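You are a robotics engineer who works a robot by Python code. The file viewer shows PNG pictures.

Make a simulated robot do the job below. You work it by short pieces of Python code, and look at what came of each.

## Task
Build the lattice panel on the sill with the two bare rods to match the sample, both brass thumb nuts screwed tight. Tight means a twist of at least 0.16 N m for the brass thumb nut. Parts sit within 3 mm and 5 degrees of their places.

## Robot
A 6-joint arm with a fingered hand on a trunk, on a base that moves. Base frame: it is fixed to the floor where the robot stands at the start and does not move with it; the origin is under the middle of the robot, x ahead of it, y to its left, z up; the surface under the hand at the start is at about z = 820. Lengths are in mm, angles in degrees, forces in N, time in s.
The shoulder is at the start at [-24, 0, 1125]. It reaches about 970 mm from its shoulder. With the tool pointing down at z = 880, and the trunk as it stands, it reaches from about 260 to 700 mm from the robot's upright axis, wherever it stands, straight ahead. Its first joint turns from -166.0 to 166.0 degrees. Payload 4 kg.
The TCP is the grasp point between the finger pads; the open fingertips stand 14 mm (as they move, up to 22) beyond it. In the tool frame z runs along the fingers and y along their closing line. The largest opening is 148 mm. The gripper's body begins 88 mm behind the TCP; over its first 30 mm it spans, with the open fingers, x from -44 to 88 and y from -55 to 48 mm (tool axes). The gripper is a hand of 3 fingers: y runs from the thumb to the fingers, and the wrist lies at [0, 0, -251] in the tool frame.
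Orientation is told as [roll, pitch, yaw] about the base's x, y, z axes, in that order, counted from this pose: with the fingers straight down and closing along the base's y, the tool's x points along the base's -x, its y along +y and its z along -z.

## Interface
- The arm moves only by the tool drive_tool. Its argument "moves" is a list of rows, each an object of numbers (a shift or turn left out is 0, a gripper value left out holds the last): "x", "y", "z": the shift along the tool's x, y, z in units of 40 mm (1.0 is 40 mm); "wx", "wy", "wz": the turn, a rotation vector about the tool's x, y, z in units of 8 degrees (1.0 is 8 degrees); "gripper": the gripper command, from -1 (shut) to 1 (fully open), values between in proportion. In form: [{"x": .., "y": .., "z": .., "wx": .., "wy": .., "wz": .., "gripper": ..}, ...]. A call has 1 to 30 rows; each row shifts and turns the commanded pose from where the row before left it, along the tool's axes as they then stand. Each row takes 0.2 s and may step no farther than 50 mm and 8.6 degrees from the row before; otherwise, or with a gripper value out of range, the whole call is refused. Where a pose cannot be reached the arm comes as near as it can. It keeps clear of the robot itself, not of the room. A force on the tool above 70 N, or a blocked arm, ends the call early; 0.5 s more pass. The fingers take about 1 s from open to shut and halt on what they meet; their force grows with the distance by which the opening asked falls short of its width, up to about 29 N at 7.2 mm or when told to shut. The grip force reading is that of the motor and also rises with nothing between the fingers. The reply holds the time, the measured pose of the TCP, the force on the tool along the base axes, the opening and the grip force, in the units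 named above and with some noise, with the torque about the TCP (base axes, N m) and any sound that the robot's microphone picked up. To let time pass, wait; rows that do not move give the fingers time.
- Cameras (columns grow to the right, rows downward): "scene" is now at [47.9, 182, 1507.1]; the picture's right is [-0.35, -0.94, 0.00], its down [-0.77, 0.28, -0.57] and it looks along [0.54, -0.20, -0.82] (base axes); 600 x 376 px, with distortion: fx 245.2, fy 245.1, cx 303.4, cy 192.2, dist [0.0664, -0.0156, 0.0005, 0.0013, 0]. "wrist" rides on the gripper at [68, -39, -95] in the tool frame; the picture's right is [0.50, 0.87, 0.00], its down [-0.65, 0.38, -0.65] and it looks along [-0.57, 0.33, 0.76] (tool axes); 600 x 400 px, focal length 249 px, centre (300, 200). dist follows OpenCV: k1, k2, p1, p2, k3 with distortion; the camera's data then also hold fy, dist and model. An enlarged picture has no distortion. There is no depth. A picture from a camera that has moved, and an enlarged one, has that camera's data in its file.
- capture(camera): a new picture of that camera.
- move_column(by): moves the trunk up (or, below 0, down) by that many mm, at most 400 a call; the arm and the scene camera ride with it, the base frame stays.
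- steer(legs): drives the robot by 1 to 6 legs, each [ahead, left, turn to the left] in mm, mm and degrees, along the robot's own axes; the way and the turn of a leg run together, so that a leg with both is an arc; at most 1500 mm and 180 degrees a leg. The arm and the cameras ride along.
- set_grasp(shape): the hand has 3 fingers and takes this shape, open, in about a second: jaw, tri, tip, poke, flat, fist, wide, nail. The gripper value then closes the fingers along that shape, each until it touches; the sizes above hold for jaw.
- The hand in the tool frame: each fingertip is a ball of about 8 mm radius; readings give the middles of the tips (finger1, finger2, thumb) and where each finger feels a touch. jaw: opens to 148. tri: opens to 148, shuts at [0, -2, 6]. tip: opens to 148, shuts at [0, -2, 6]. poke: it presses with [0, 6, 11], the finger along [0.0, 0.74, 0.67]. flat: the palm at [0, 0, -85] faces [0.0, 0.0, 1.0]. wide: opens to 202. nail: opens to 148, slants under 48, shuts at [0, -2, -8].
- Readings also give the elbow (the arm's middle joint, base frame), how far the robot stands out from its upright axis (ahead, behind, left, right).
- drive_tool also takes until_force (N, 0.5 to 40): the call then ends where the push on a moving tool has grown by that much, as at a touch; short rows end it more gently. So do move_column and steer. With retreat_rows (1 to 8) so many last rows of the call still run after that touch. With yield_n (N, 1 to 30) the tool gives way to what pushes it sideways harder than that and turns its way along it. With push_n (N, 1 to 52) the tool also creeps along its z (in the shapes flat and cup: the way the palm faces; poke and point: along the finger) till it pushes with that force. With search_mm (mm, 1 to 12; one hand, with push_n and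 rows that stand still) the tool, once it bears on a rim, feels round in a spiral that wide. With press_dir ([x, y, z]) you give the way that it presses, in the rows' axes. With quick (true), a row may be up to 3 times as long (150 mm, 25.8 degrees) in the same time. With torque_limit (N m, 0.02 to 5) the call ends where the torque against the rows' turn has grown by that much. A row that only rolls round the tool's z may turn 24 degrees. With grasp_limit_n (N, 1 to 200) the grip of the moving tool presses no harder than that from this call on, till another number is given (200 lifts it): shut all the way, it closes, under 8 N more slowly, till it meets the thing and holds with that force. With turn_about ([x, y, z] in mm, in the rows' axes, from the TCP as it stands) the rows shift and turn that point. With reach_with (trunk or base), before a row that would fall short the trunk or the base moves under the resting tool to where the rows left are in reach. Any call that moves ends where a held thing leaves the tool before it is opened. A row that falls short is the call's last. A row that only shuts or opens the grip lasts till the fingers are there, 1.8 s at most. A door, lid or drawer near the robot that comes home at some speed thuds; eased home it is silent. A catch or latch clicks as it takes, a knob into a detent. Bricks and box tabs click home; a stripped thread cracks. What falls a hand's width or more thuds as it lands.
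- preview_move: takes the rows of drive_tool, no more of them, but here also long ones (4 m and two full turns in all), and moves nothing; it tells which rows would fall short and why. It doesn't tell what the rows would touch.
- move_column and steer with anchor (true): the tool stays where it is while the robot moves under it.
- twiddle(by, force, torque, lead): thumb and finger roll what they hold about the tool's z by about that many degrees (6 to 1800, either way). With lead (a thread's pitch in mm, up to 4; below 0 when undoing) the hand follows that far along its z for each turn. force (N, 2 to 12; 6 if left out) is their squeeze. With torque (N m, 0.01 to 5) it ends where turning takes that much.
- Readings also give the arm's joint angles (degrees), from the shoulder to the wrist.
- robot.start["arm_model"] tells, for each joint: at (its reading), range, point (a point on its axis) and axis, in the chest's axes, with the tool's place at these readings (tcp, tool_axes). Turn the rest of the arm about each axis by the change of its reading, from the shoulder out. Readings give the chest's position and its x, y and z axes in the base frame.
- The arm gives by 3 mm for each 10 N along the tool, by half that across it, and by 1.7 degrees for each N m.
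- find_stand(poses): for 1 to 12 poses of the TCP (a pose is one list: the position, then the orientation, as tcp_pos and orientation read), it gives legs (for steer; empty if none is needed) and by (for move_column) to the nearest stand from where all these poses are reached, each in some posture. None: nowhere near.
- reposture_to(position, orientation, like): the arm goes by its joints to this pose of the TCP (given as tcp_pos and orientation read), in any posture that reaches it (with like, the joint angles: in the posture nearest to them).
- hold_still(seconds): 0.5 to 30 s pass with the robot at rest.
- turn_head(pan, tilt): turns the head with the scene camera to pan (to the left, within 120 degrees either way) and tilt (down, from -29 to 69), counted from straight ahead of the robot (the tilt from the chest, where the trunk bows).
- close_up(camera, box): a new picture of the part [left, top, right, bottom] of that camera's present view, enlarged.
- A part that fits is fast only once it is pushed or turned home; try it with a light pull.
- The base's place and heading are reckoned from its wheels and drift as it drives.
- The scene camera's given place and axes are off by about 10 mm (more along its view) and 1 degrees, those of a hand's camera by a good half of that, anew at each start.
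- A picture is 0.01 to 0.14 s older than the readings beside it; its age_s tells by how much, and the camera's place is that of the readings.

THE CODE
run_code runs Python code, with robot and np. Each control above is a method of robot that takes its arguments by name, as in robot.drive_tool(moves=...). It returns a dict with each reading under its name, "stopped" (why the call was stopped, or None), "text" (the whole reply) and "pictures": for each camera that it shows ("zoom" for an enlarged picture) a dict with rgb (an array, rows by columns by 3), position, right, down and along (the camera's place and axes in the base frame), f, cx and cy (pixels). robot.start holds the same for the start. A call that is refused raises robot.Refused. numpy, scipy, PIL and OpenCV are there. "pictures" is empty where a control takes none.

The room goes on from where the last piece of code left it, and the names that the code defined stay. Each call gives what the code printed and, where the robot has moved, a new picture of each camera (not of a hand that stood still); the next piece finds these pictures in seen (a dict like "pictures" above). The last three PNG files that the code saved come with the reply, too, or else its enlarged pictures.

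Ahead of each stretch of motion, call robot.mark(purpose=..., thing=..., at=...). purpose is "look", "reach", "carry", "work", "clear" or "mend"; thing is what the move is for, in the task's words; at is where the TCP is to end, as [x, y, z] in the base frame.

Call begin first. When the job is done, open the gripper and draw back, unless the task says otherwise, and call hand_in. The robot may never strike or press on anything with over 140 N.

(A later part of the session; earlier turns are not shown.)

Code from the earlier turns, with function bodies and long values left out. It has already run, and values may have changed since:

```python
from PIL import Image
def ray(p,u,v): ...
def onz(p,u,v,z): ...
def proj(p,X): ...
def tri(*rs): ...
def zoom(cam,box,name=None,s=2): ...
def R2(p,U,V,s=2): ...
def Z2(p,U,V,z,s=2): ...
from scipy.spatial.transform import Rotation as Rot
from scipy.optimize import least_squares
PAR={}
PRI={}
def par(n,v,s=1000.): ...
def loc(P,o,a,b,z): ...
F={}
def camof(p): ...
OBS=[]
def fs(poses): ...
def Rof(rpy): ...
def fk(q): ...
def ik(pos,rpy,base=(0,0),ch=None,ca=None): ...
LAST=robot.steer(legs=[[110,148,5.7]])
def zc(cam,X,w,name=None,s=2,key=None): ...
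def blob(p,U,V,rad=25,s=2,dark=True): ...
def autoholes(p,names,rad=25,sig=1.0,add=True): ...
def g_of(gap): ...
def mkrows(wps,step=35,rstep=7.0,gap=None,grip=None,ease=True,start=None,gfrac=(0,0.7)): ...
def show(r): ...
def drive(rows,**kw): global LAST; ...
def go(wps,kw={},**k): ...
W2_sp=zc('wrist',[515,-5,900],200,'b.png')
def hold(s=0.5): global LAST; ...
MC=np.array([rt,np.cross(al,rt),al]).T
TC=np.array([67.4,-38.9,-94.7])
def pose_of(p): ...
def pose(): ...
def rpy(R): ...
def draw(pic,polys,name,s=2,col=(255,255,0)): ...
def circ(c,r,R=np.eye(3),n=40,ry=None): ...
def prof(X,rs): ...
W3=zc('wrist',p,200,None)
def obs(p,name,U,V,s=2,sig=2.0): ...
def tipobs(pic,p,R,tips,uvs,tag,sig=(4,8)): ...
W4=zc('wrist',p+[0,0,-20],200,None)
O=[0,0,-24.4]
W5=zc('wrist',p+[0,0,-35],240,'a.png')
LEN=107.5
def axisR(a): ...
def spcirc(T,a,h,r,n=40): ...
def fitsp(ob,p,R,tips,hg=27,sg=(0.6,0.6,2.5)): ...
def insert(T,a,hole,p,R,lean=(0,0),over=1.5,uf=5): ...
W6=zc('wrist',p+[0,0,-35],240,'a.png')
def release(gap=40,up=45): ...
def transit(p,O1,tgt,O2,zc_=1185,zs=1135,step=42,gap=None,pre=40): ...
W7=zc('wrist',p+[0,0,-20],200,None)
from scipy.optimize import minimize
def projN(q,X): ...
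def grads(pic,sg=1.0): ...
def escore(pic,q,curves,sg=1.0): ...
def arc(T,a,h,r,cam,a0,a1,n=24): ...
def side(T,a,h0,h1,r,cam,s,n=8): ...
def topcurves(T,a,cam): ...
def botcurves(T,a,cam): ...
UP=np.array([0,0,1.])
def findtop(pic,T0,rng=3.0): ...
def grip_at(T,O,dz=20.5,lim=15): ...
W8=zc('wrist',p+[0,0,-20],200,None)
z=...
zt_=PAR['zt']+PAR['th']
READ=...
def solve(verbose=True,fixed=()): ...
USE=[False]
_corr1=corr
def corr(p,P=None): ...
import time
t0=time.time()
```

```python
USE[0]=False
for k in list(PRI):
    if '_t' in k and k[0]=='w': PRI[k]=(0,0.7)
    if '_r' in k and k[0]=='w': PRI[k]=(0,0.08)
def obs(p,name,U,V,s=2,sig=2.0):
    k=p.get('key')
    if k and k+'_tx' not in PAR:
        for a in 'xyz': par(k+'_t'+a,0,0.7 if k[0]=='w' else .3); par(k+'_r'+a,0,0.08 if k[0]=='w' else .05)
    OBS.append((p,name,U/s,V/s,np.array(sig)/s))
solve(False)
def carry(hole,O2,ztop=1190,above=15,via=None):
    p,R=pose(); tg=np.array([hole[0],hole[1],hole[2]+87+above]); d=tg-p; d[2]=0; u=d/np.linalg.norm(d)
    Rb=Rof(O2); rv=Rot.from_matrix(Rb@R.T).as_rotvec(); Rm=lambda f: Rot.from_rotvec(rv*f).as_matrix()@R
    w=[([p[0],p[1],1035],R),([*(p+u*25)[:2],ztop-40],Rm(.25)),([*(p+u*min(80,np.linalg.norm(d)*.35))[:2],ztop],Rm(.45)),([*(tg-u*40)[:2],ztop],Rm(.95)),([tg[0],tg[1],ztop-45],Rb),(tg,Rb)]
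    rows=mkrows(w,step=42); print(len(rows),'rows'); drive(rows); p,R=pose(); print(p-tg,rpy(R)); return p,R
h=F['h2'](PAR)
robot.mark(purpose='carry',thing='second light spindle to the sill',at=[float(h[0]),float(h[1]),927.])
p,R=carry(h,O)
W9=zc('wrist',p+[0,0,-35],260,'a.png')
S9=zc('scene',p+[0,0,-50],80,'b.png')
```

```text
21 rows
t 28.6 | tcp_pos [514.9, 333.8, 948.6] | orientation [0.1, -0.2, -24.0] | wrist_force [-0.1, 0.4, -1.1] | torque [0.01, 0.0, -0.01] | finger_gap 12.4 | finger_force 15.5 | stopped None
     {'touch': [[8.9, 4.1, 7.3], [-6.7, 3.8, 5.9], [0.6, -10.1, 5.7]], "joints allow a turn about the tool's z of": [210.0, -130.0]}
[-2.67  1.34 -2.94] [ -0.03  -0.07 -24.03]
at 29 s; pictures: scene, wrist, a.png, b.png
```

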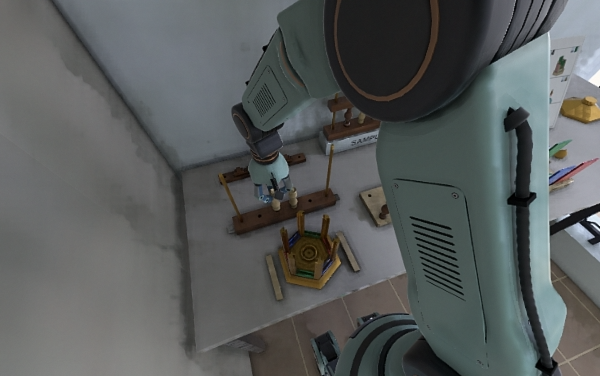

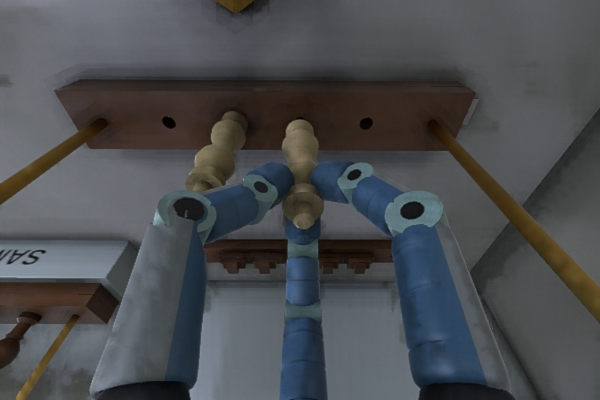

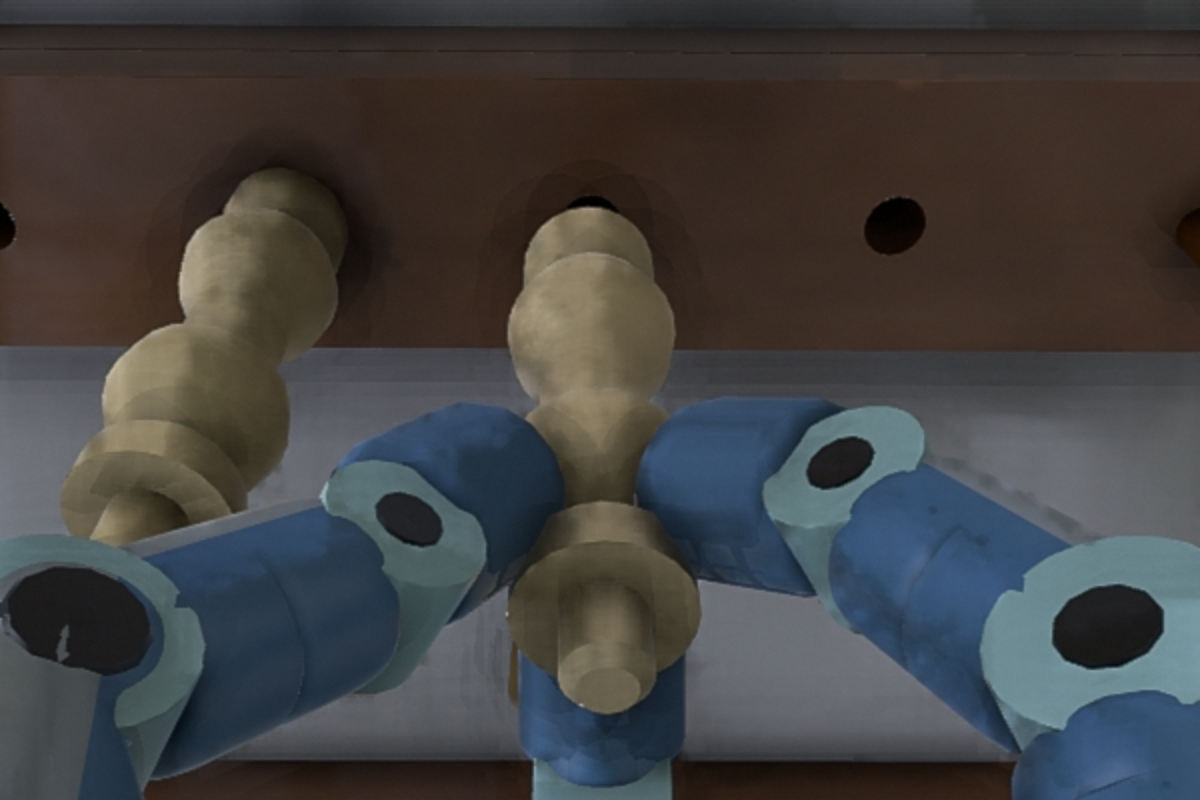

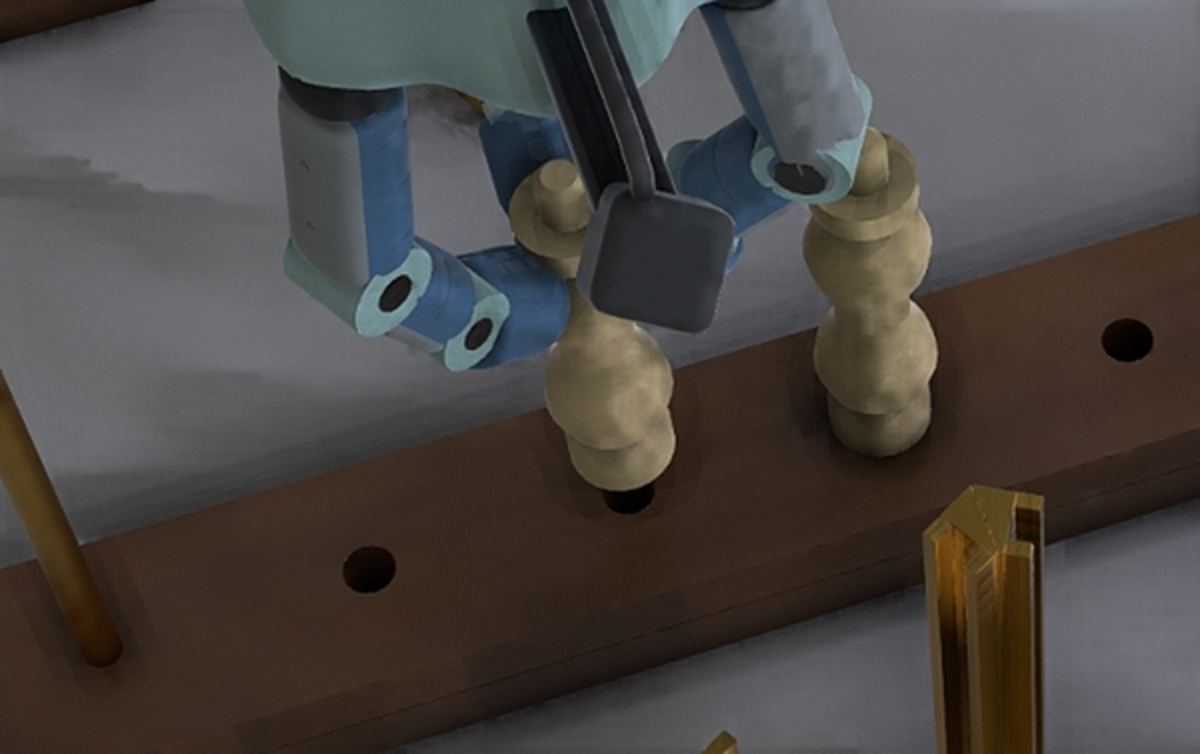

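```python
print(pose_of(W9)[0],LAST['joint angles'],LAST['chest position'],LAST['chest axes'],LAST['robot x, y, heading'])
print(blob(W9,895,225,50))
hold(0.8); p,R=pose(); print(p,rpy(R),LAST['joint angles'],LAST['chest position'],LAST['chest axes'],LAST['robot x, y, heading'])
W10=zc('wrist',p+[0,0,-35],260,'a.png'); print(blob(W10,895,225,50),W9['cx'],W10['cx'],W9['cy'],W10['cy'])
for q in (W9,W10): print(Z2(corr(q),*blob(q,895,225,50)[:2],F['h1'](PAR)[2])-F['h1'](PAR))
```

```text
[514.19 334.3  950.16] [-17.7, 22.2, 0.0, 109.0, -3.7, 41.5, -39.8] [46.7, 145.1, 1129.9] [[0.9862, 0.0993, -0.1323], [-0.1001, 0.995, 0.0], [0.1317, 0.0132, 0.9912]] [98.7, 152.7, 5.6]
(np.float64(894.952946959586), np.float64(226.06524951200757), np.float64(2671.0152671755727))
t 29.4 | tcp_pos [514.8, 333.9, 949.1] | orientation [0.1, -0.2, -24.0] | wrist_force [0.0, 0.7, -0.3] | torque [0.01, -0.03, 0.05] | finger_gap 12.4 | finger_force 14.2 | stopped None
     {'mean force': [0.06, 0.44, -0.36], 'touch': [[8.7, 3.4, 6.6], [-7.1, 4.2, 6.1], [1.4, -9.5, 6.2]]}
[514.08 334.43 950.64] [  0.01  -0.11 -24.02] [-17.8, 22.1, 0.0, 109.0, -3.7, 41.5, -39.8] [46.6, 145.1, 1129.9] [[0.9862, 0.0993, -0.1322], [-0.1001, 0.995, 0.0], [0.1316, 0.0132, 0.9912]] [98.7, 152.8, 5.6]
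(np.float64(894.065847895125), np.float64(224.8116825454162), np.float64(2657.6400000000003)) 294.7 294.9 289.4 289.4
[0.82 0.76 0.  ]
[0.79 0.79 0.  ]
at 29 s; pictures: scene, wrist, a.png
```

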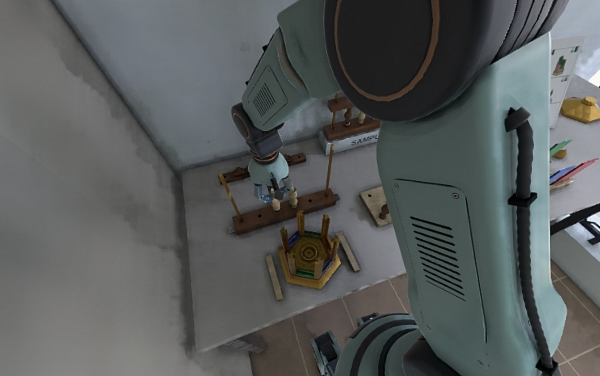

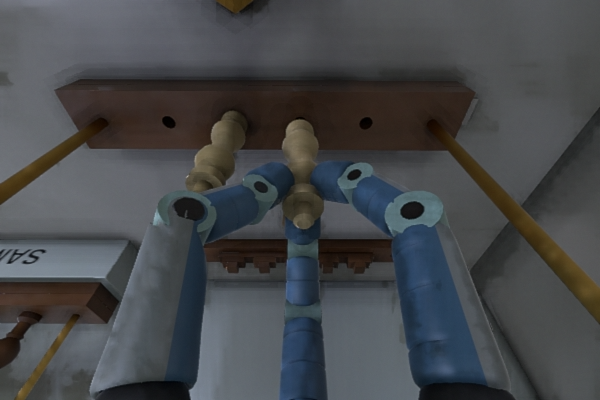

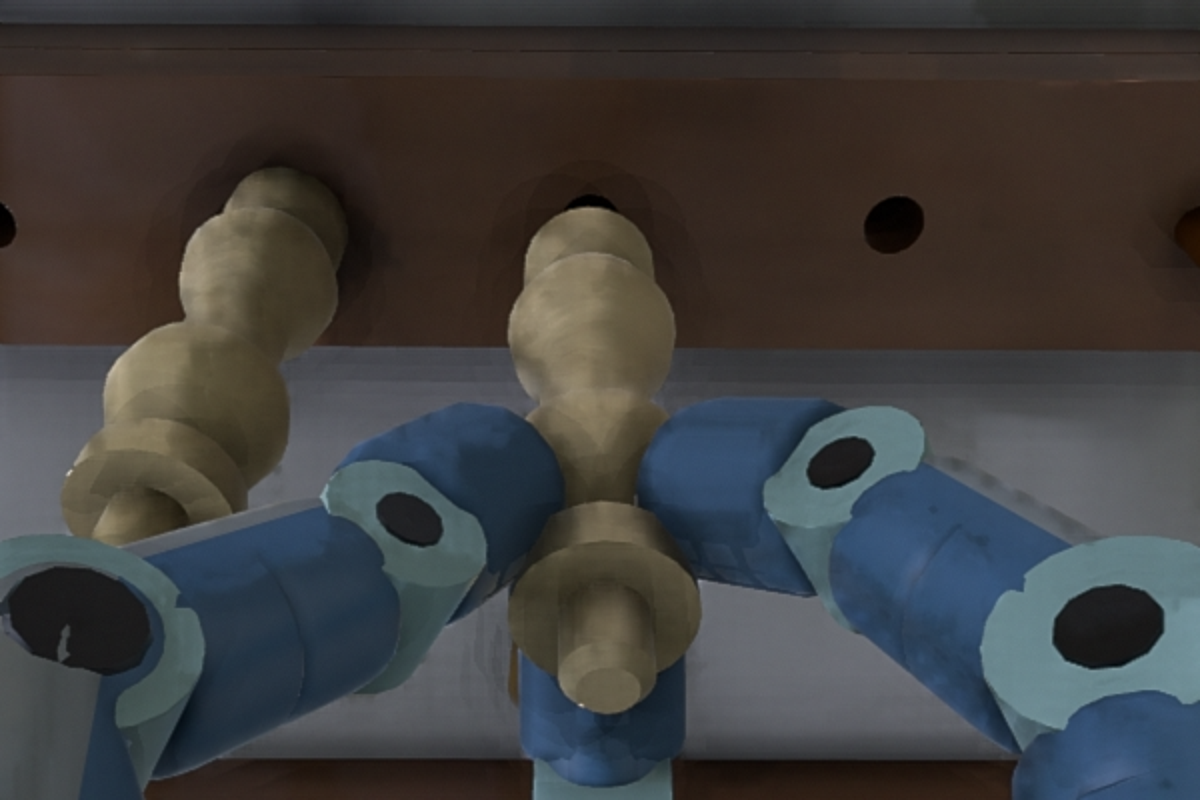

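```python
def register(pic,names,rad=None,extra=()):
    "shift this picture's pose so that the given holes fit"
    k=pic['key']; n0=len(OBS); q=corr(pic)
    for n in names:
        X=F[n](PAR); U,V=proj(q,X)*2; r_=rad or 2*pic['f']*9.5/((X-q['position'])@q['along'])
        if not(r_<U<2*pic['rgb'].shape[1]-r_ and r_<V<2*pic['rgb'].shape[0]-r_): continue
        u,v,a=blob(pic,U,V,r_); obs(pic,n,u,v,sig=1.2)
    for n,u,v in extra: obs(pic,n,u,v)
    ns=[k+'_'+t+a for t in 'tr' for a in 'xyz']; mine=[o for o in OBS if o[0].get('key')==k]
    def res(x):
        P=dict(PAR);P.update(zip(ns,x)); return np.r_[np.concatenate([(proj(corr(p_,P),F[n](P))-(u,v))/s for p_,n,u,v,s in mine]),[P[n]/PRI[n][1] for n in ns]]
    S=least_squares(res,[PAR[n] for n in ns]); PAR.update(zip(ns,map(float,S.x))); print('reg',k,S.x,'res',S.fun[:2*len(mine)].round(1))
def truepose(pic):
    p,R=pose_of(pic); k=pic['key']
    if k+'_tx' in PAR:
        Rd=Rot.from_rotvec(np.radians([PAR[k+'_r'+a] for a in 'xyz'])).as_matrix(); c=np.array(pic['position'])
        return c+[PAR[k+'_t'+a] for a in 'xyz']+Rd@(p-c),Rd@R
    return p,R
def fit_inhand(W,S_,tips,hg=27.,sz=2.5):
    p,R=truepose(W); G=p+R@np.mean(tips,0); q=corr(W); cam=q['position']; qs=corr(S_) if S_ is not None else None
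    def un(x):
        a=np.array([x[3]/100,x[4]/100,1.]); a/=np.linalg.norm(a); return G+x[:3]+a*hg,a
    def cost(x,sg,top=True,bot=True):
        T,a=un(x); s=0
        if top: s+=escore(W,q,topcurves(T,a,cam),sg)
        if bot:
            s+=escore(W,q,botcurves(T,a,cam),sg)
            if qs is not None: s+=.7*escore(S_,qs,botcurves(T,a,qs['position']),sg)
        return -s+.5*((x[0]/.6)**2+(x[1]/.6)**2+(x[2]/sz)**2)
    x=np.zeros(5); a0=-R[:,2]; x[3:]=a0[:2]*100
    g=np.arange(-2,2.1,.4); x[:3]=min(((cost(np.r_[dx,dy,dz,x[3:]],2.,bot=False),dx,dy,dz) for dx in (-.8,0,.8) for dy in g for dz in np.arange(-5,5.1,.6)))[1:]
    g=np.arange(-6,6.1,.6); x[3:]=min(((cost(np.r_[x[:3],x[3]+i,x[4]+j],2.,top=False),x[3]+i,x[4]+j) for i in g for j in g))[1:]
    for sg in (2.,1.):
        x=minimize(cost,x,args=(sg,),method='Nelder-Mead',options=dict(xatol=.02,fatol=.02,initial_simplex=np.vstack([x,x+.4*np.eye(5)]))).x
    T,a=un(x); print('x',x,'score',round(-cost(x,1.),1),'top',T,'tilt',np.degrees(a[:2]),'tip',T-a*LEN,'in tool',R.T@(T-a*LEN-p))
    return T,a,p,R
def showfit(W,S_,T,a,hole):
    A=draw(W,topcurves(T,a,corr(W)['position'])+botcurves(T,a,corr(W)['position'])+[circ(hole,5.3)],'a.png')
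    if S_ is not None:
        B=draw(S_,topcurves(T,a,corr(S_)['position'])+botcurves(T,a,corr(S_)['position'])+[circ(hole,5.3)],'a.png')
        Image.fromarray(np.hstack([A[:750,330:870],B[:750,330:870]])).save('a.png')
W10b=zc('wrist',F['h4'](PAR),150); register(W10b,['h4']); register(W10,['h1'])
S10=zc('scene',p+[0,0,-50],80); register(S10,['h1','h4'])
T,a,p,R=fit_inhand(W10,S10,LAST['fingertips']); print('hole',F['h2'](PAR)); showfit(W10,S10,T,a,F['h2'](PAR))
```

```text
reg w14 [-0.63  0.15 -0.38  0.02  0.04 -0.01] res [ 0.1 -0.2]
reg w14 [-0.2  -0.25 -1.2   0.01  0.03 -0.02] res [ 0.3 -0.3 -0.7  0. ]
reg s14 [ 0.03  0.07 -0.03  0.02 -0.    0.01] res [ 0.3 -0.2 -0.5  0.3]
x [-0.17 -0.07 -0.71 -2.44  2.36] score 151.0 top [512.42 334.58 969.87] tilt [-1.4   1.35] tip [515.04 332.05 862.43] in tool [-1.85 -1.44 86.97]
hole [516.85 332.95 851.11]
at 29 s; pictures: a.png
```

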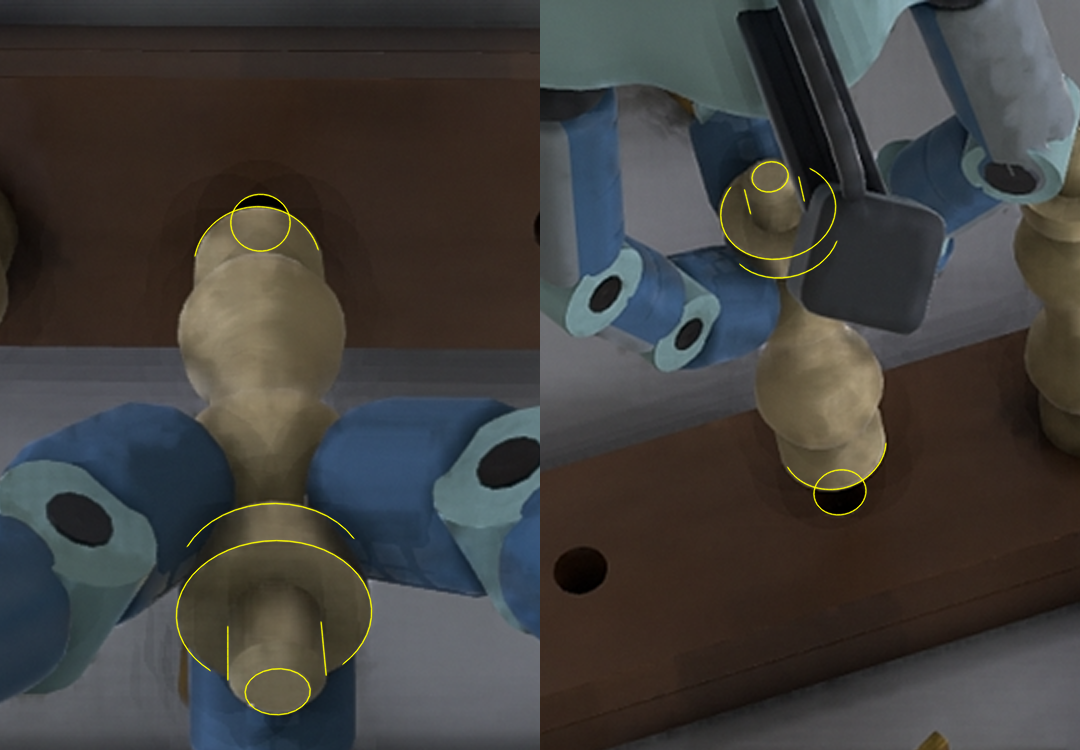

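```python
def insert(T,a,hole,p,R,lean=(0,0),over=1.5,uf=5):
    tip=T-a*LEN; tgt=np.array([np.radians(lean[0]),np.radians(lean[1]),1.]); tgt/=np.linalg.norm(tgt)
    Rc=Rot.from_rotvec(np.cross(a,tgt)).as_matrix(); R2_=Rc@R; off=Rc@(p-tip)
    A=hole+[0,0,4]+off; B=hole+[0,0,-11-over]+off
    rows=mkrows([(A,R2_)],step=5,ease=False,start=(p,R))+[{'z':0.}]+mkrows([(B,R2_)],step=3,ease=False,start=(A,R2_))
    drive(rows,until_force=uf)
    p2,R3=pose(); seat=hole+[0,0,-11]+off; print('seat expected at',seat,'now',p2,rpy(R3)); return p2,R3,seat
p,R,seat=insert(T,a,F['h2'](PAR),p,R)
def seatview(hole,nm='a.png'):
    W=zc('wrist',p+[0,0,-35],260); S_=zc('scene',p+[0,0,-40],80)
    A=draw(W,botcurves(hole+[0,0,96.4],UP,corr(W)['position'])+topcurves(hole+[0,0,96.4],UP,corr(W)['position']),nm)
    B=draw(S_,botcurves(hole+[0,0,96.4],UP,corr(S_)['position'])+topcurves(hole+[0,0,96.4],UP,corr(S_)['position']),nm)
    Image.fromarray(np.hstack([A[:750,330:870],B[:750,330:870]])).save(nm)
seatview(F['h2'](PAR))
```

```text
t 31.9 | tcp_pos [519.8, 334.1, 928.7] | orientation [0.6, 1.3, -24.2] | wrist_force [-0.9, -0.4, 0.9] | torque [0.01, 0.05, -0.01] | finger_gap 12.9 | finger_force 15.3 | stopped stopped in row 9: the force on the tool changed by as much as was asked; the commanded pose now lies on the row's line, as far along as the tool got
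     {'touch': [[8.6, 4.1, 6.7], [-7.3, 3.7, 5.9], [1.0, -8.5, 6.3]], "joints allow a turn about the tool's z of": [210.0, -130.0], 'stopped in row 9': "the force on the tool changed by as much as was asked; the commanded pose now lies on the row's line, as far along as the tool got"}
seat expected at [517.75 333.02 927.1 ] now [517.93 331.98 929.59] [  0.53   1.53 -24.06]
at 32 s; pictures: scene, wrist, a.png
```

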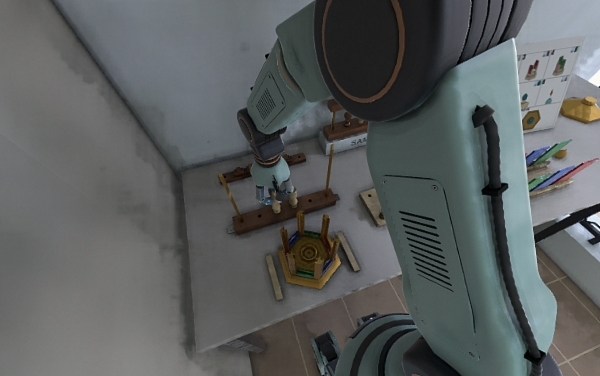

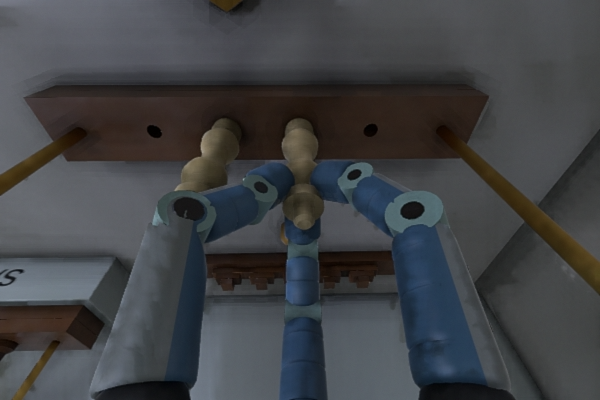

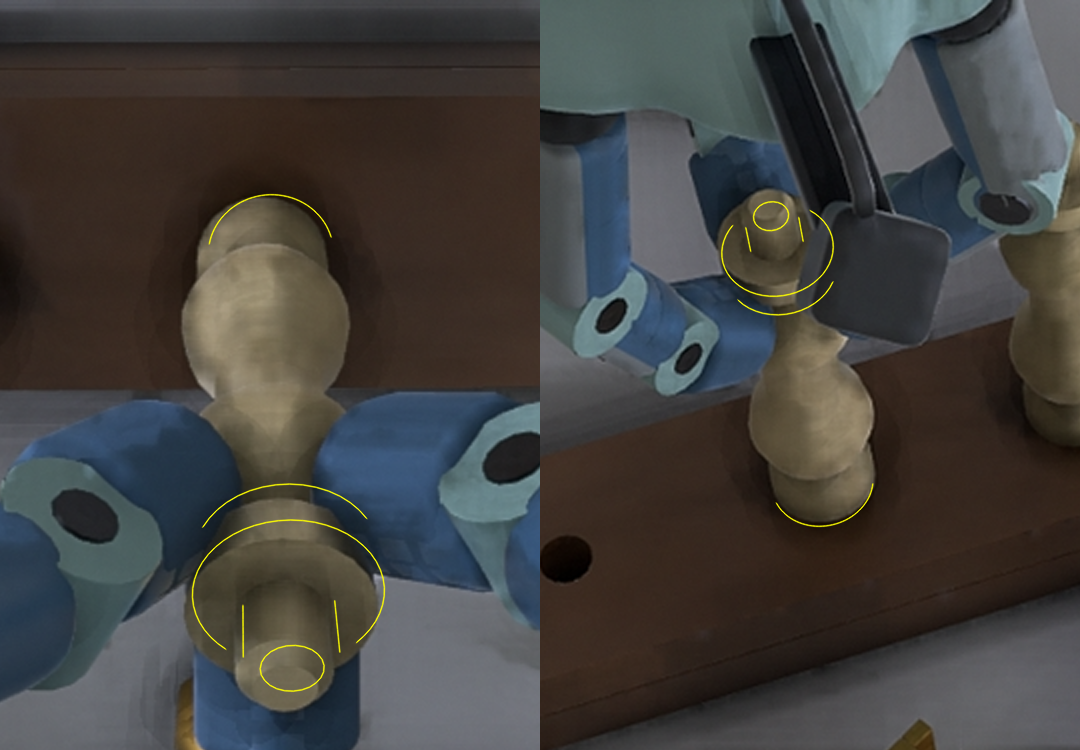

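```python
def est():
    "mean of the two pose sources"
    p1,R1=pose(); p2=np.array(LAST['tcp_pos']); R2_=Rof(LAST['orientation'])
    return (p1+p2)/2, Rot.from_rotvec(Rot.from_matrix(R2_@R1.T).as_rotvec()/2).as_matrix()@R1
def let_go_and_reach(name,thing,O2,prev,start=None,ztop=1115,zs=1085):
    b=F[name](PAR); tg=b-[0,0,20.5]; p,R=start or est()
    robot.mark(purpose='clear',thing=prev,at=[float(p[0]),float(p[1]),float(zs)])
    drive([{'gripper':g_of(40)}])
    robot.mark(purpose='reach',thing=thing,at=[float(x) for x in tg])
    Rb=Rof(O2); yaw0=rpy(R)[2]; Rv=Rof([0,0,yaw0]); Rm=lambda f: Rof([0,0,yaw0+(O2[2]-yaw0)*f])
    d=tg-p; d[2]=0; u=d/np.linalg.norm(d); ax=-R[:,2]
    w=[(p+ax*45,R),([*(p+ax*60)[:2],zs],R),([*(p+u*45)[:2],ztop],Rm(.12))]
    f=(p[1]-110)/(p[1]-tg[1]); w+=[([*(p+d*f)[:2],ztop],Rm(max(.5,f))),([tg[0],tg[1],1010],Rb),(tg,Rb)]
    rows=mkrows(w,step=40,start=(p,R)); print(len(rows),'rows'); drive(rows)
    p,R=est(); W=zc('wrist',p+[0,0,-20],200); T,s=findtop(W,b); pc,Rc=pose_of(W)
    print('pose',p-tg,rpy(R),'top-model',T-b,'top-tcp',T-pc,'score',s)
    draw(W,topcurves(T,UP,corr(W)['position'])+botcurves(T,UP,corr(W)['position']),'b.png')
    return T,W
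def grip_at(T,W,O,dz=20.5,lim=15):
    rows=mkrows([(T-[0,0,dz],O)],start=pose_of(W))+[{'gripper':g_of(32)},{'gripper':-1}]
    drive(rows,grasp_limit_n=lim); p,R=est(); print('grip at',p,rpy(R),LAST['fingertips']); return p,R
O4=[0,0,-84.7]
T,W=let_go_and_reach('f1','dark spindle',O4,'second light spindle')
def rowview(names,z,nm='a.png',w=100):
    S_=zc('scene',loc(PAR,'s',0,0,z+50),w); draw(S_,sum([topcurves(np.r_[F[n](PAR)[:2],z+96.4],UP,corr(S_)['position']) for n in names],[]),nm); return S_
rowview(['h2','h3'],F['h1'](PAR)[2]);
```

```text
t 33.1 | tcp_pos [520.1, 334.1, 928.5] | orientation [0.6, 1.3, -24.2] | wrist_force [0.0, 0.0, -0.4] | torque [0.0, 0.03, 0.02] | finger_gap 40.4 | finger_force 0.2 | stopped None
     {'mean force': [-0.09, -0.08, 0.69], "joints allow a turn about the tool's z of": [210.0, -130.0]}
19 rows
t 37.3 | tcp_pos [423.7, 26.2, 916.2] | orientation [-0.1, 0.5, -84.7] | wrist_force [0.2, -0.2, 0.0] | torque [0.0, -0.02, -0.01] | finger_gap 40.0 | finger_force 0.2 | stopped None
     {"joints allow a turn about the tool's z of": [200.0, -140.0]}
pose [-0.77  0.   -0.82] [ -0.18   0.52 -84.7 ] top-model [ 0.38 -2.2   0.  ] top-tcp [ 1.02 -1.62 21.13] score 79.73487213665673
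at 37 s; pictures: scene, wrist, b.png, a.png
```

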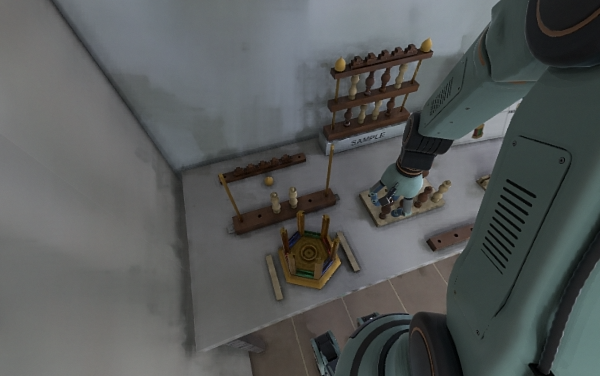

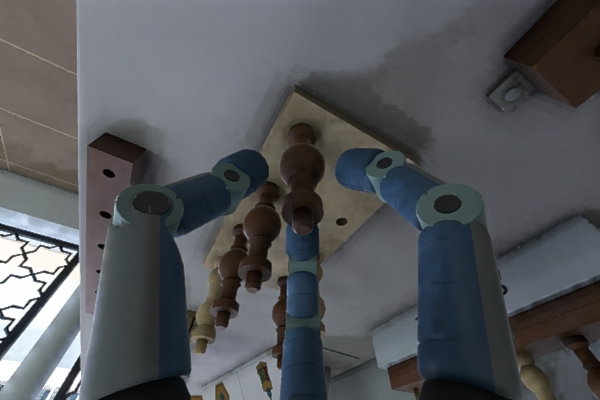

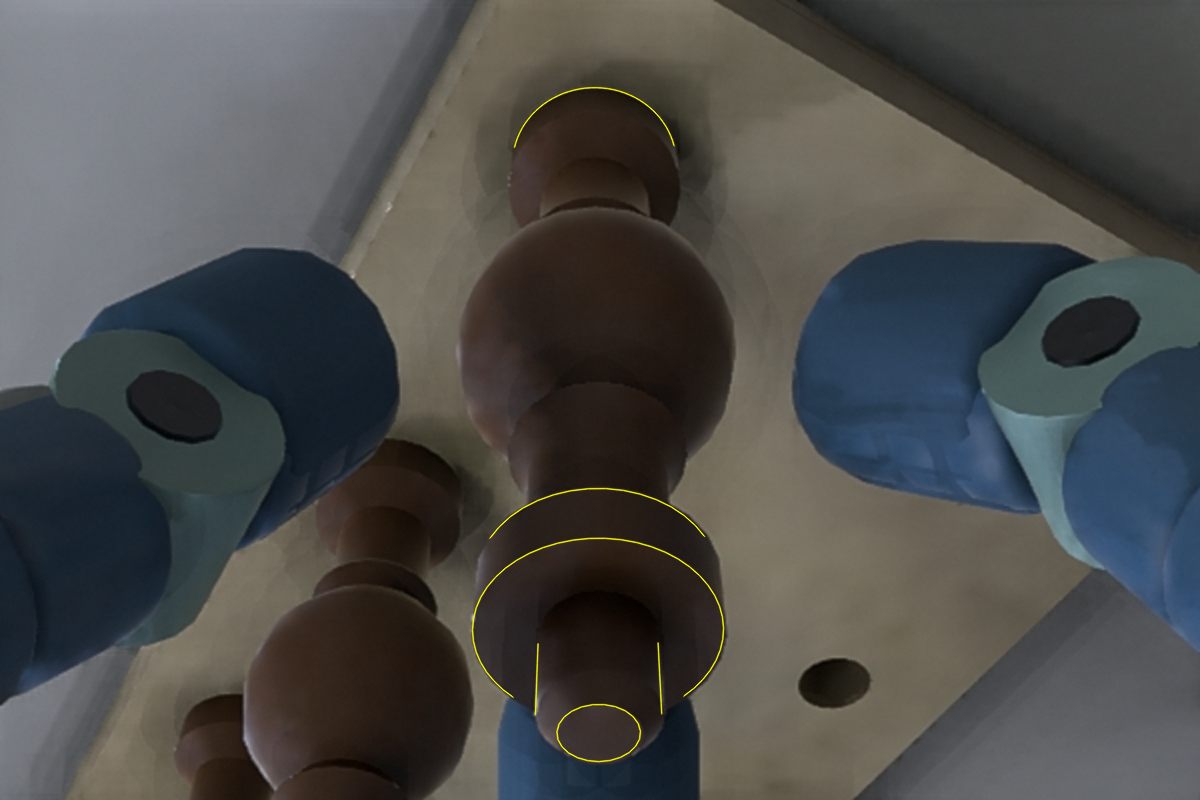

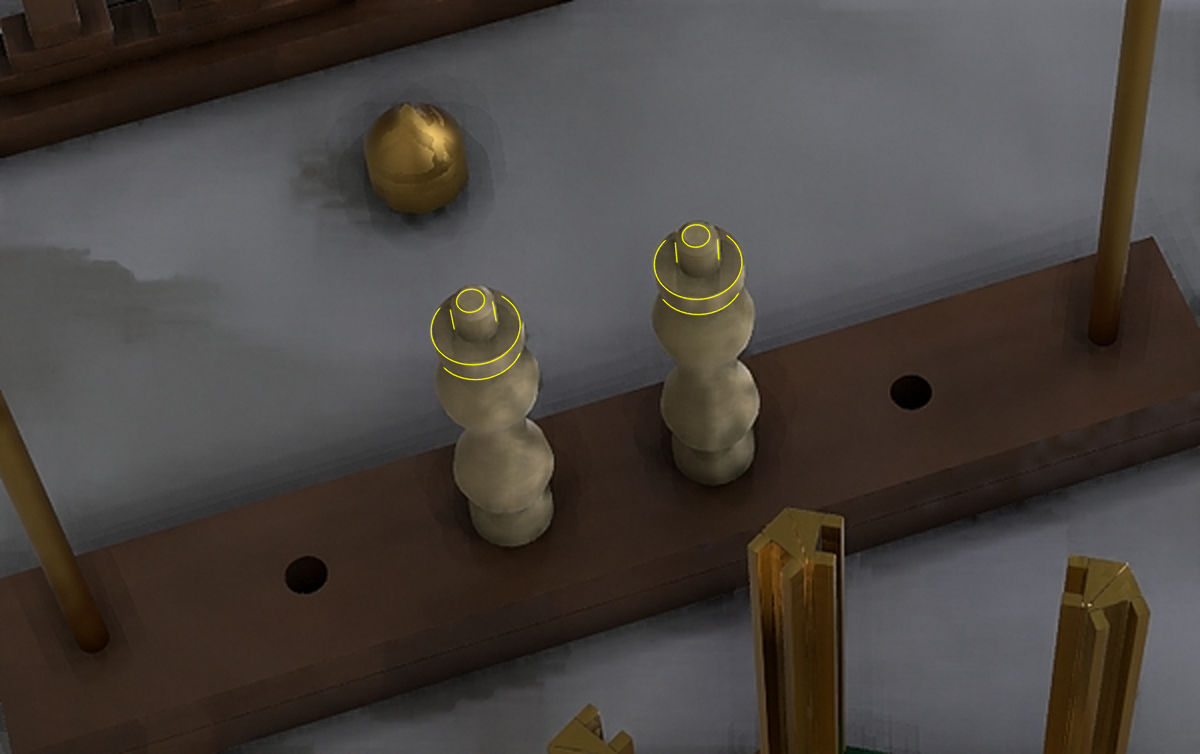

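```python
Wa=zc('wrist',F['mL'](PAR)+[0,-40,0],170,'a.png'); Wb=zc('wrist',F['sillc_nearR'](PAR),170,'b.png'); Wc=zc('wrist',F['f3'](PAR),170,'c.png')
def preds(*ps):
    for q in ps:
        c=corr(q); print({n:(proj(c,F[n](PAR))*2).round().astype(int).tolist() for n in F if not n.startswith('tip') and (F[n](PAR)-c['position'])@c['along']>0 and 0<proj(c,F[n](PAR))[0]<600 and 0<proj(c,F[n](PAR))[1]<400})
preds(Wa,Wb,Wc)
```

```text
{'m1': [628, 482], 'm2': [611, 709], 'mL': [650, 185], 'mid_farL': [818, 115], 'mid_farLbot': [919, 12]}
{'sillc_farR': [1055, 695], 'sillc_farRbot': [821, 598], 'sillc_nearR': [752, 400], 'sillc_nearRbot': [535, 332]}
{'f2': [826, 129], 'f3': [600, 400], 'b4': [1029, 691], 'f4': [445, 585], 'tray_farR': [1093, 157], 'tray_farRbot': [1096, 68]}
at 37 s; pictures: a.png, b.png, c.png
```

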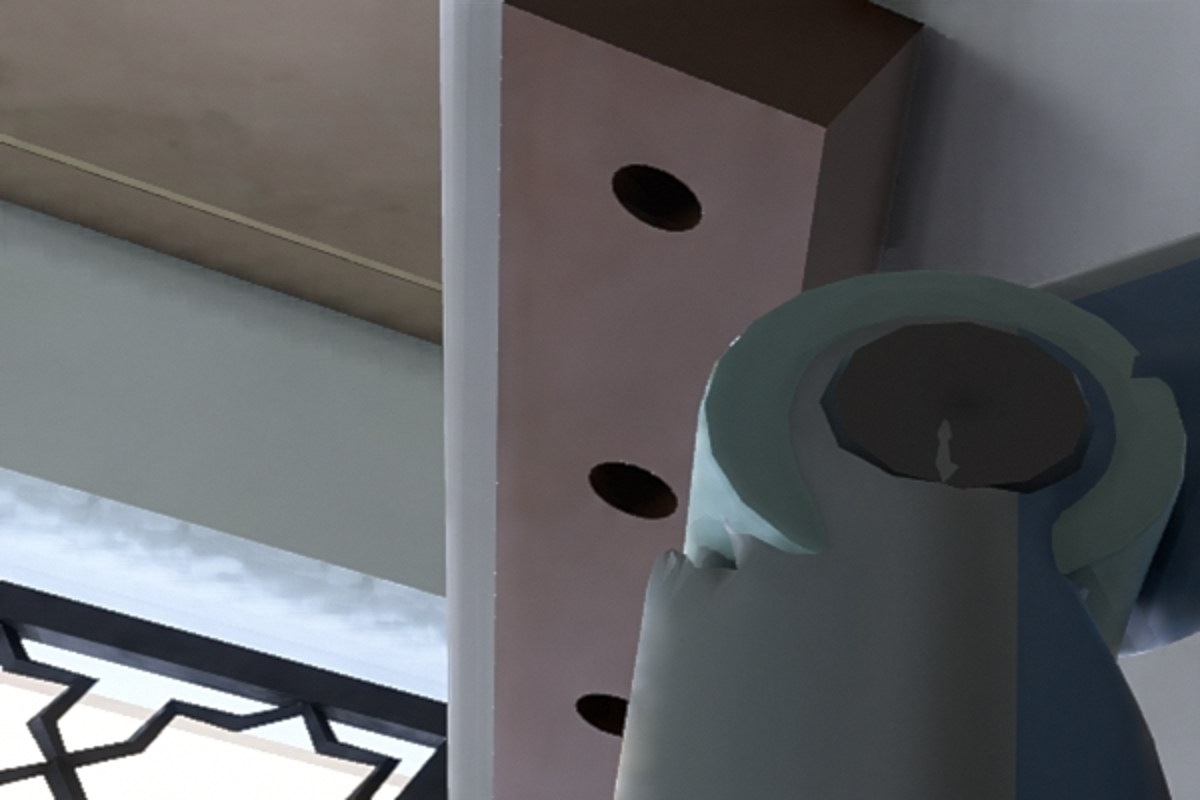

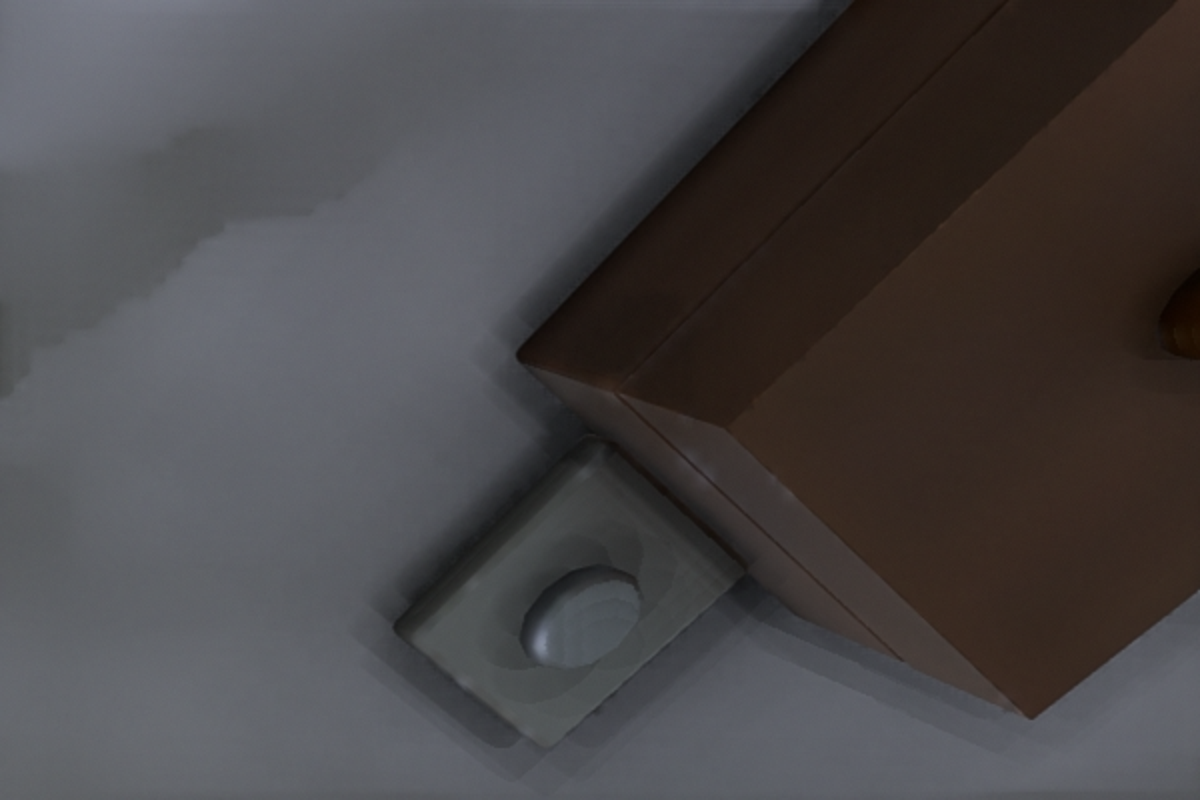

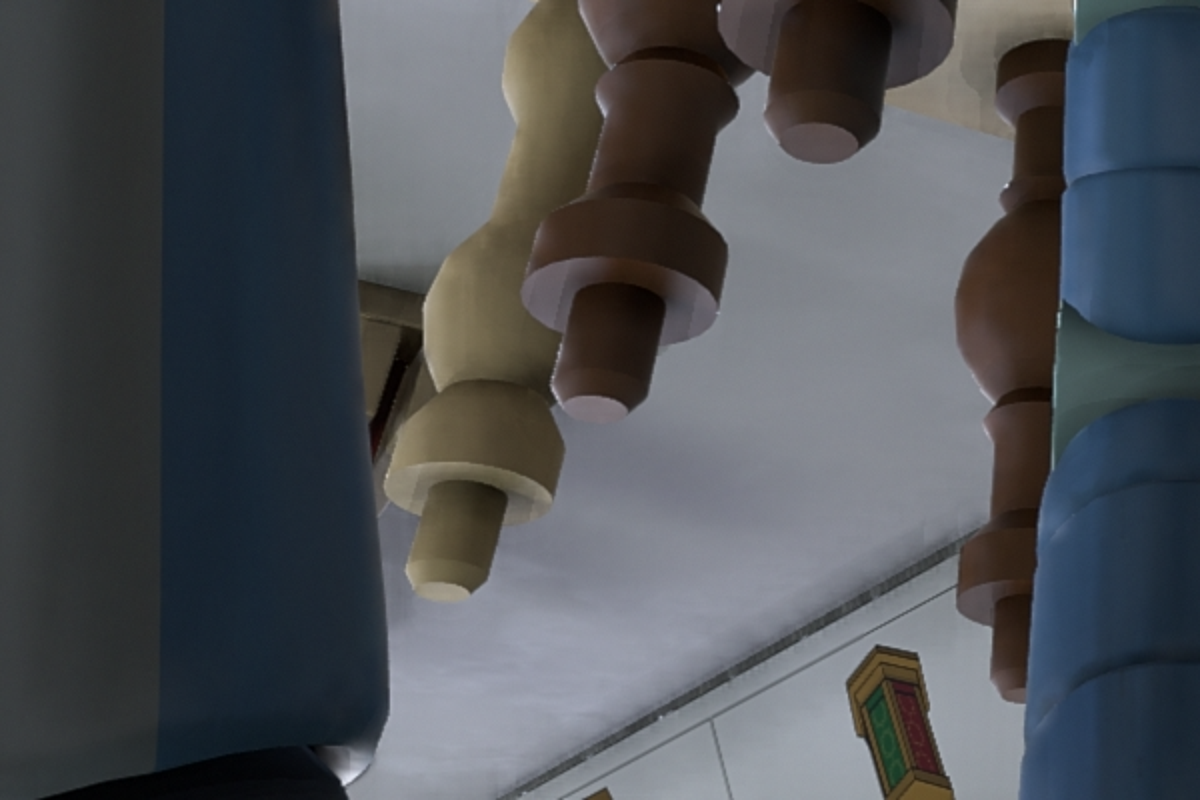

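```python
obs(Wa,'mL',657,198); obs(Wa,'m1',633,490); obs(Wa,'mid_farL',827,127); obs(Wa,'mid_farLbot',925,23)
obs(Wb,'sillc_farR',1031,720); obs(Wb,'sillc_nearR',728,429,sig=3); obs(Wb,'sillc_nearRbot',514,357,sig=3)
obs(Wc,'f2',818,143); obs(Wc,'f3',595,408); obs(Wc,'f4',443,592); obs(W,'f1',598,732,sig=3); obs(W,'th1',*Z2(corr(W),0,0,0)[:0],0,0) if False else None
solve()
T,s=findtop(W,F['f1'](PAR)); print(T,T-F['f1'](PAR),T-truepose(W)[0])
def grip_at(T,W,O,dz=20.5,lim=15):
    rows=mkrows([(T-[0,0,dz],O)],start=truepose(W))+[{'gripper':g_of(32)},{'gripper':-1}]
    drive(rows,grasp_limit_n=lim); p,R=est(); print('grip at',p,rpy(R),LAST['fingertips']); return p,R
p,R=grip_at(T,W,O4)
W=zc('wrist',p+[0,0,-20],200); draw(W,topcurves(T,UP,corr(W)['position'])+botcurves(T,UP,corr(W)['position']),'b.png');
```

```text
stx=-3.13±1.32, srx=-0.42±0.10, sty=4.59±1.53, sry=-0.66±0.10, stz=1.23±1.77, srz=-0.16±0.10, wtx=-0.36±0.31, wrx=0.01±0.08, wty=-2.05±0.80, wry=-0.43±0.09, wtz=-6.99±1.45, wrz=0.22±0.09, zt=822.20±1.57, sx=519.23±0.78, sy=305.83±0.48, sa=95.27±0.12, sh=28.86±0.32, pitch=54.15±0.10, rod=135.28±0.26, rodh=223.22±0.57, sl=160.21±0.28, sw=24.80±0.13, tx=472.68±0.80, ty=-60.65±0.45, ta=95.38±0.12, tp=60.09±0.13, tr=39.95±0.12, th=19.14±0.50, sp=96.34±0.40, tl=115.13±0.25, tw=60.16±0.20, ux=715.19±1.03, uy=346.65±0.79, ua=95.72±0.17, uh=14.43±0.66, mx=325.03±1.07, my=-225.83±0.80, ma=95.37±0.14, mh=23.78±0.38, ml=155.08±0.37, mw=15.98±0.18, n1x=648.96±1.72, n1y=337.36±0.78, n2x=510.97±2.33, n2y=-666.42±2.80, nh=35.81±1.57, standAx=-0.27±0.70, standAy=-0.23±0.83, standAa=0.04±0.06, fd=2.71±0.55, thx=503.90±0.80, thy=33.15±0.51
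rms 0.6025114824038391 cost 70.5482874674708
{'w0': [0.1, 0.2, 0.2], 'w1': [0.1, -0.3, 0.0], 'w2': [0.1, 0.1, 0.4], 'w3': [0.2, 0.7, -0.4], 'w4': [-0.1, -0.1, -0.0], 'w5': [-0.2, 0.1, -0.1], 'w6': [0.1, -0.2, 0.1], 'w8': [0.4, -0.3, 0.0], 'w9': [-0.7, 0.1, -0.1]}
[424.46  24.62 937.69] [ 0.01 -0.73  0.  ] [ 0.81 -1.4  21.21]
t 39.6 | tcp_pos [424.8, 24.6, 917.8] | orientation [0.5, -0.6, -84.7] | wrist_force [1.2, 0.4, 0.1] | torque [0.01, -0.04, 0.06] | finger_gap 10.1 | finger_force 10.1 | stopped None
     {'mean force': [0.11, 0.04, 0.24], 'touch': [[4.9, 3.9, 6.9], [-7.0, 4.5, 5.9], [0.2, -7.1, 5.1]], "joints allow a turn about the tool's z of": [200.0, -140.0]}
grip at [424.61  24.8  917.68] [  0.4   -0.58 -84.71] [[10.5, 5.7, 5.8], [-10.9, 5.3, 5.6], [0.1, -11.8, 5.2]]
at 40 s; pictures: scene, wrist, b.png
```

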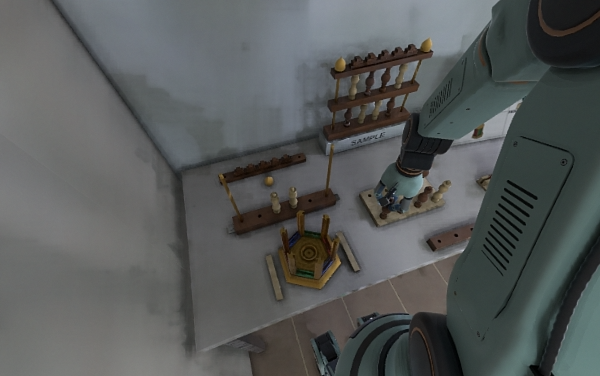

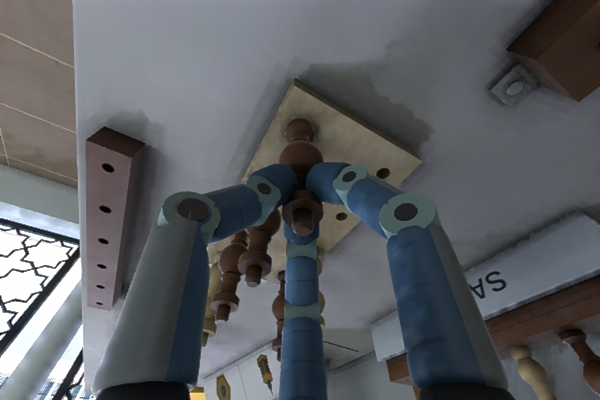

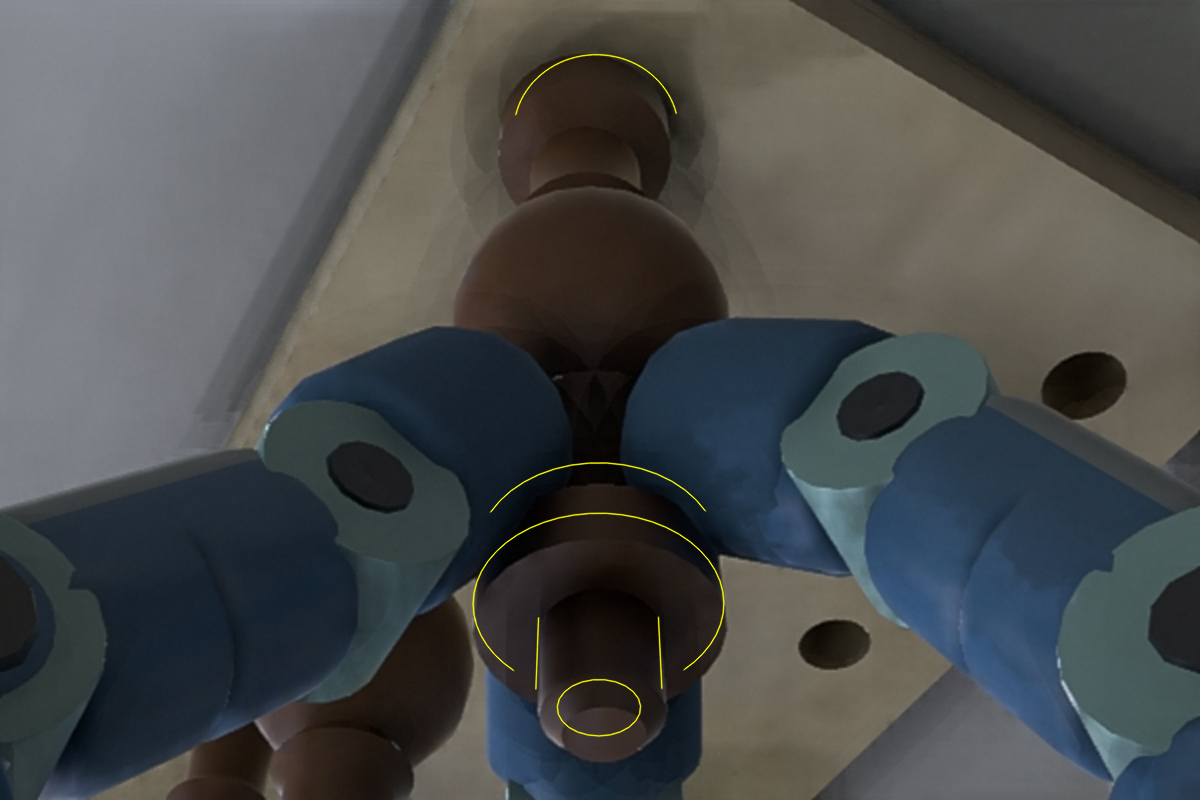

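```python
def leanR(yaw,az,deg):
    "hand upright at that yaw, its top leaning toward azimuth az"
    a=np.array([np.cos(np.radians(az)),np.sin(np.radians(az)),0]); return Rot.from_rotvec(np.cross(UP,a)*np.radians(deg)).as_matrix()@Rof([0,0,yaw])
def carry(hole,Rb,ztop=1190,above=15,off=(0,0),start=None,hang=87):
    p,R=start or est(); Rb=Rb if np.ndim(Rb)==2 else Rof(Rb)
    tg=np.array([hole[0]+off[0],hole[1]+off[1],hole[2]+hang+above]); d=tg-p; d[2]=0; u=d/np.linalg.norm(d)
    rv=Rot.from_matrix(Rb@R.T).as_rotvec(); Rm=lambda f: Rot.from_rotvec(rv*f).as_matrix()@R
    w=[([p[0],p[1],1035],R),([*(p+u*25)[:2],ztop-40],Rm(.35)),([*(p+u*min(80,np.linalg.norm(d)*.35))[:2],ztop],Rm(.55)),([*(tg-u*30)[:2],ztop],Rm(1)),([tg[0],tg[1],max(ztop-40,tg[2]+20)],Rb),(tg,Rb)]
    rows=mkrows(w,step=40,start=(p,R)); print(len(rows),'rows'); drive(rows); p,R=est(); print(p-tg,rpy(R)); return p,R
def palm_clear(p,R,rod):
    X=F[rod](PAR); out=[]
    for z_ in np.arange(X[2]-120,X[2]+.1,4):
        t=R.T@(np.r_[X[:2],z_]-p)
        if -140<t[2]<-84: out.append(np.hypot(t[0],t[1])*(1-1/np.hypot(t[0]/44,t[1]/48))-4)
    return round(min(out),1) if out else None
h=F['h4'](PAR)
robot.mark(purpose='carry',thing='dark spindle to the sill',at=[float(h[0]),float(h[1]),927.])
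p,R=carry(h,leanR(-84.7,95.3,1.5),off=(-.5,5))
print('palm clearance',palm_clear(p,R,'rodRt'))
W=zc('wrist',p+[0,0,-35],260,'b.png'); S_=zc('scene',p+[0,0,-20],100,'c.png'); preds(W,S_)
```

```text
19 rows
t 43.8 | tcp_pos [525.4, 227.6, 952.7] | orientation [-0.3, -1.5, -84.7] | wrist_force [1.0, -0.4, -0.2] | torque [-0.05, -0.01, 0.01] | finger_gap 10.6 | finger_force 10.7 | stopped None
     {'touch': [[5.1, 3.6, 6.7], [-6.6, 4.9, 5.1], [0.1, -6.3, 4.2]], "joints allow a turn about the tool's z of": [160.0, -180.0]}
[-0.54 -1.92 -0.46] [ -0.29  -1.49 -84.71]
palm clearance 11.4
{'h4': [600, 210], 'tray_farL': [226, 672], 'tray_farLbot': [243, 621], 'rodRb': [470, 426], 'sillc_farR': [521, 550], 'sillc_farRbot': [528, 474], 'sillc_nearR': [315, 461], 'sillc_nearRbot': [339, 387], 'th1': [126, 699]}
{'h1': [1, 736], 'h2': [208, 674], 'h3': [410, 613], 'h4': [607, 553], 'tray_farLbot': [1188, 499], 'rodRb': [798, 496], 'topR': [476, 27], 'sillc_farR': [849, 398], 'sillc_farRbot': [840, 458], 'sillc_nearR': [922, 543], 'sillc_nearRbot': [911, 601], 'n1t': [102, 264]}
at 44 s; pictures: scene, wrist, b.png, c.png
```

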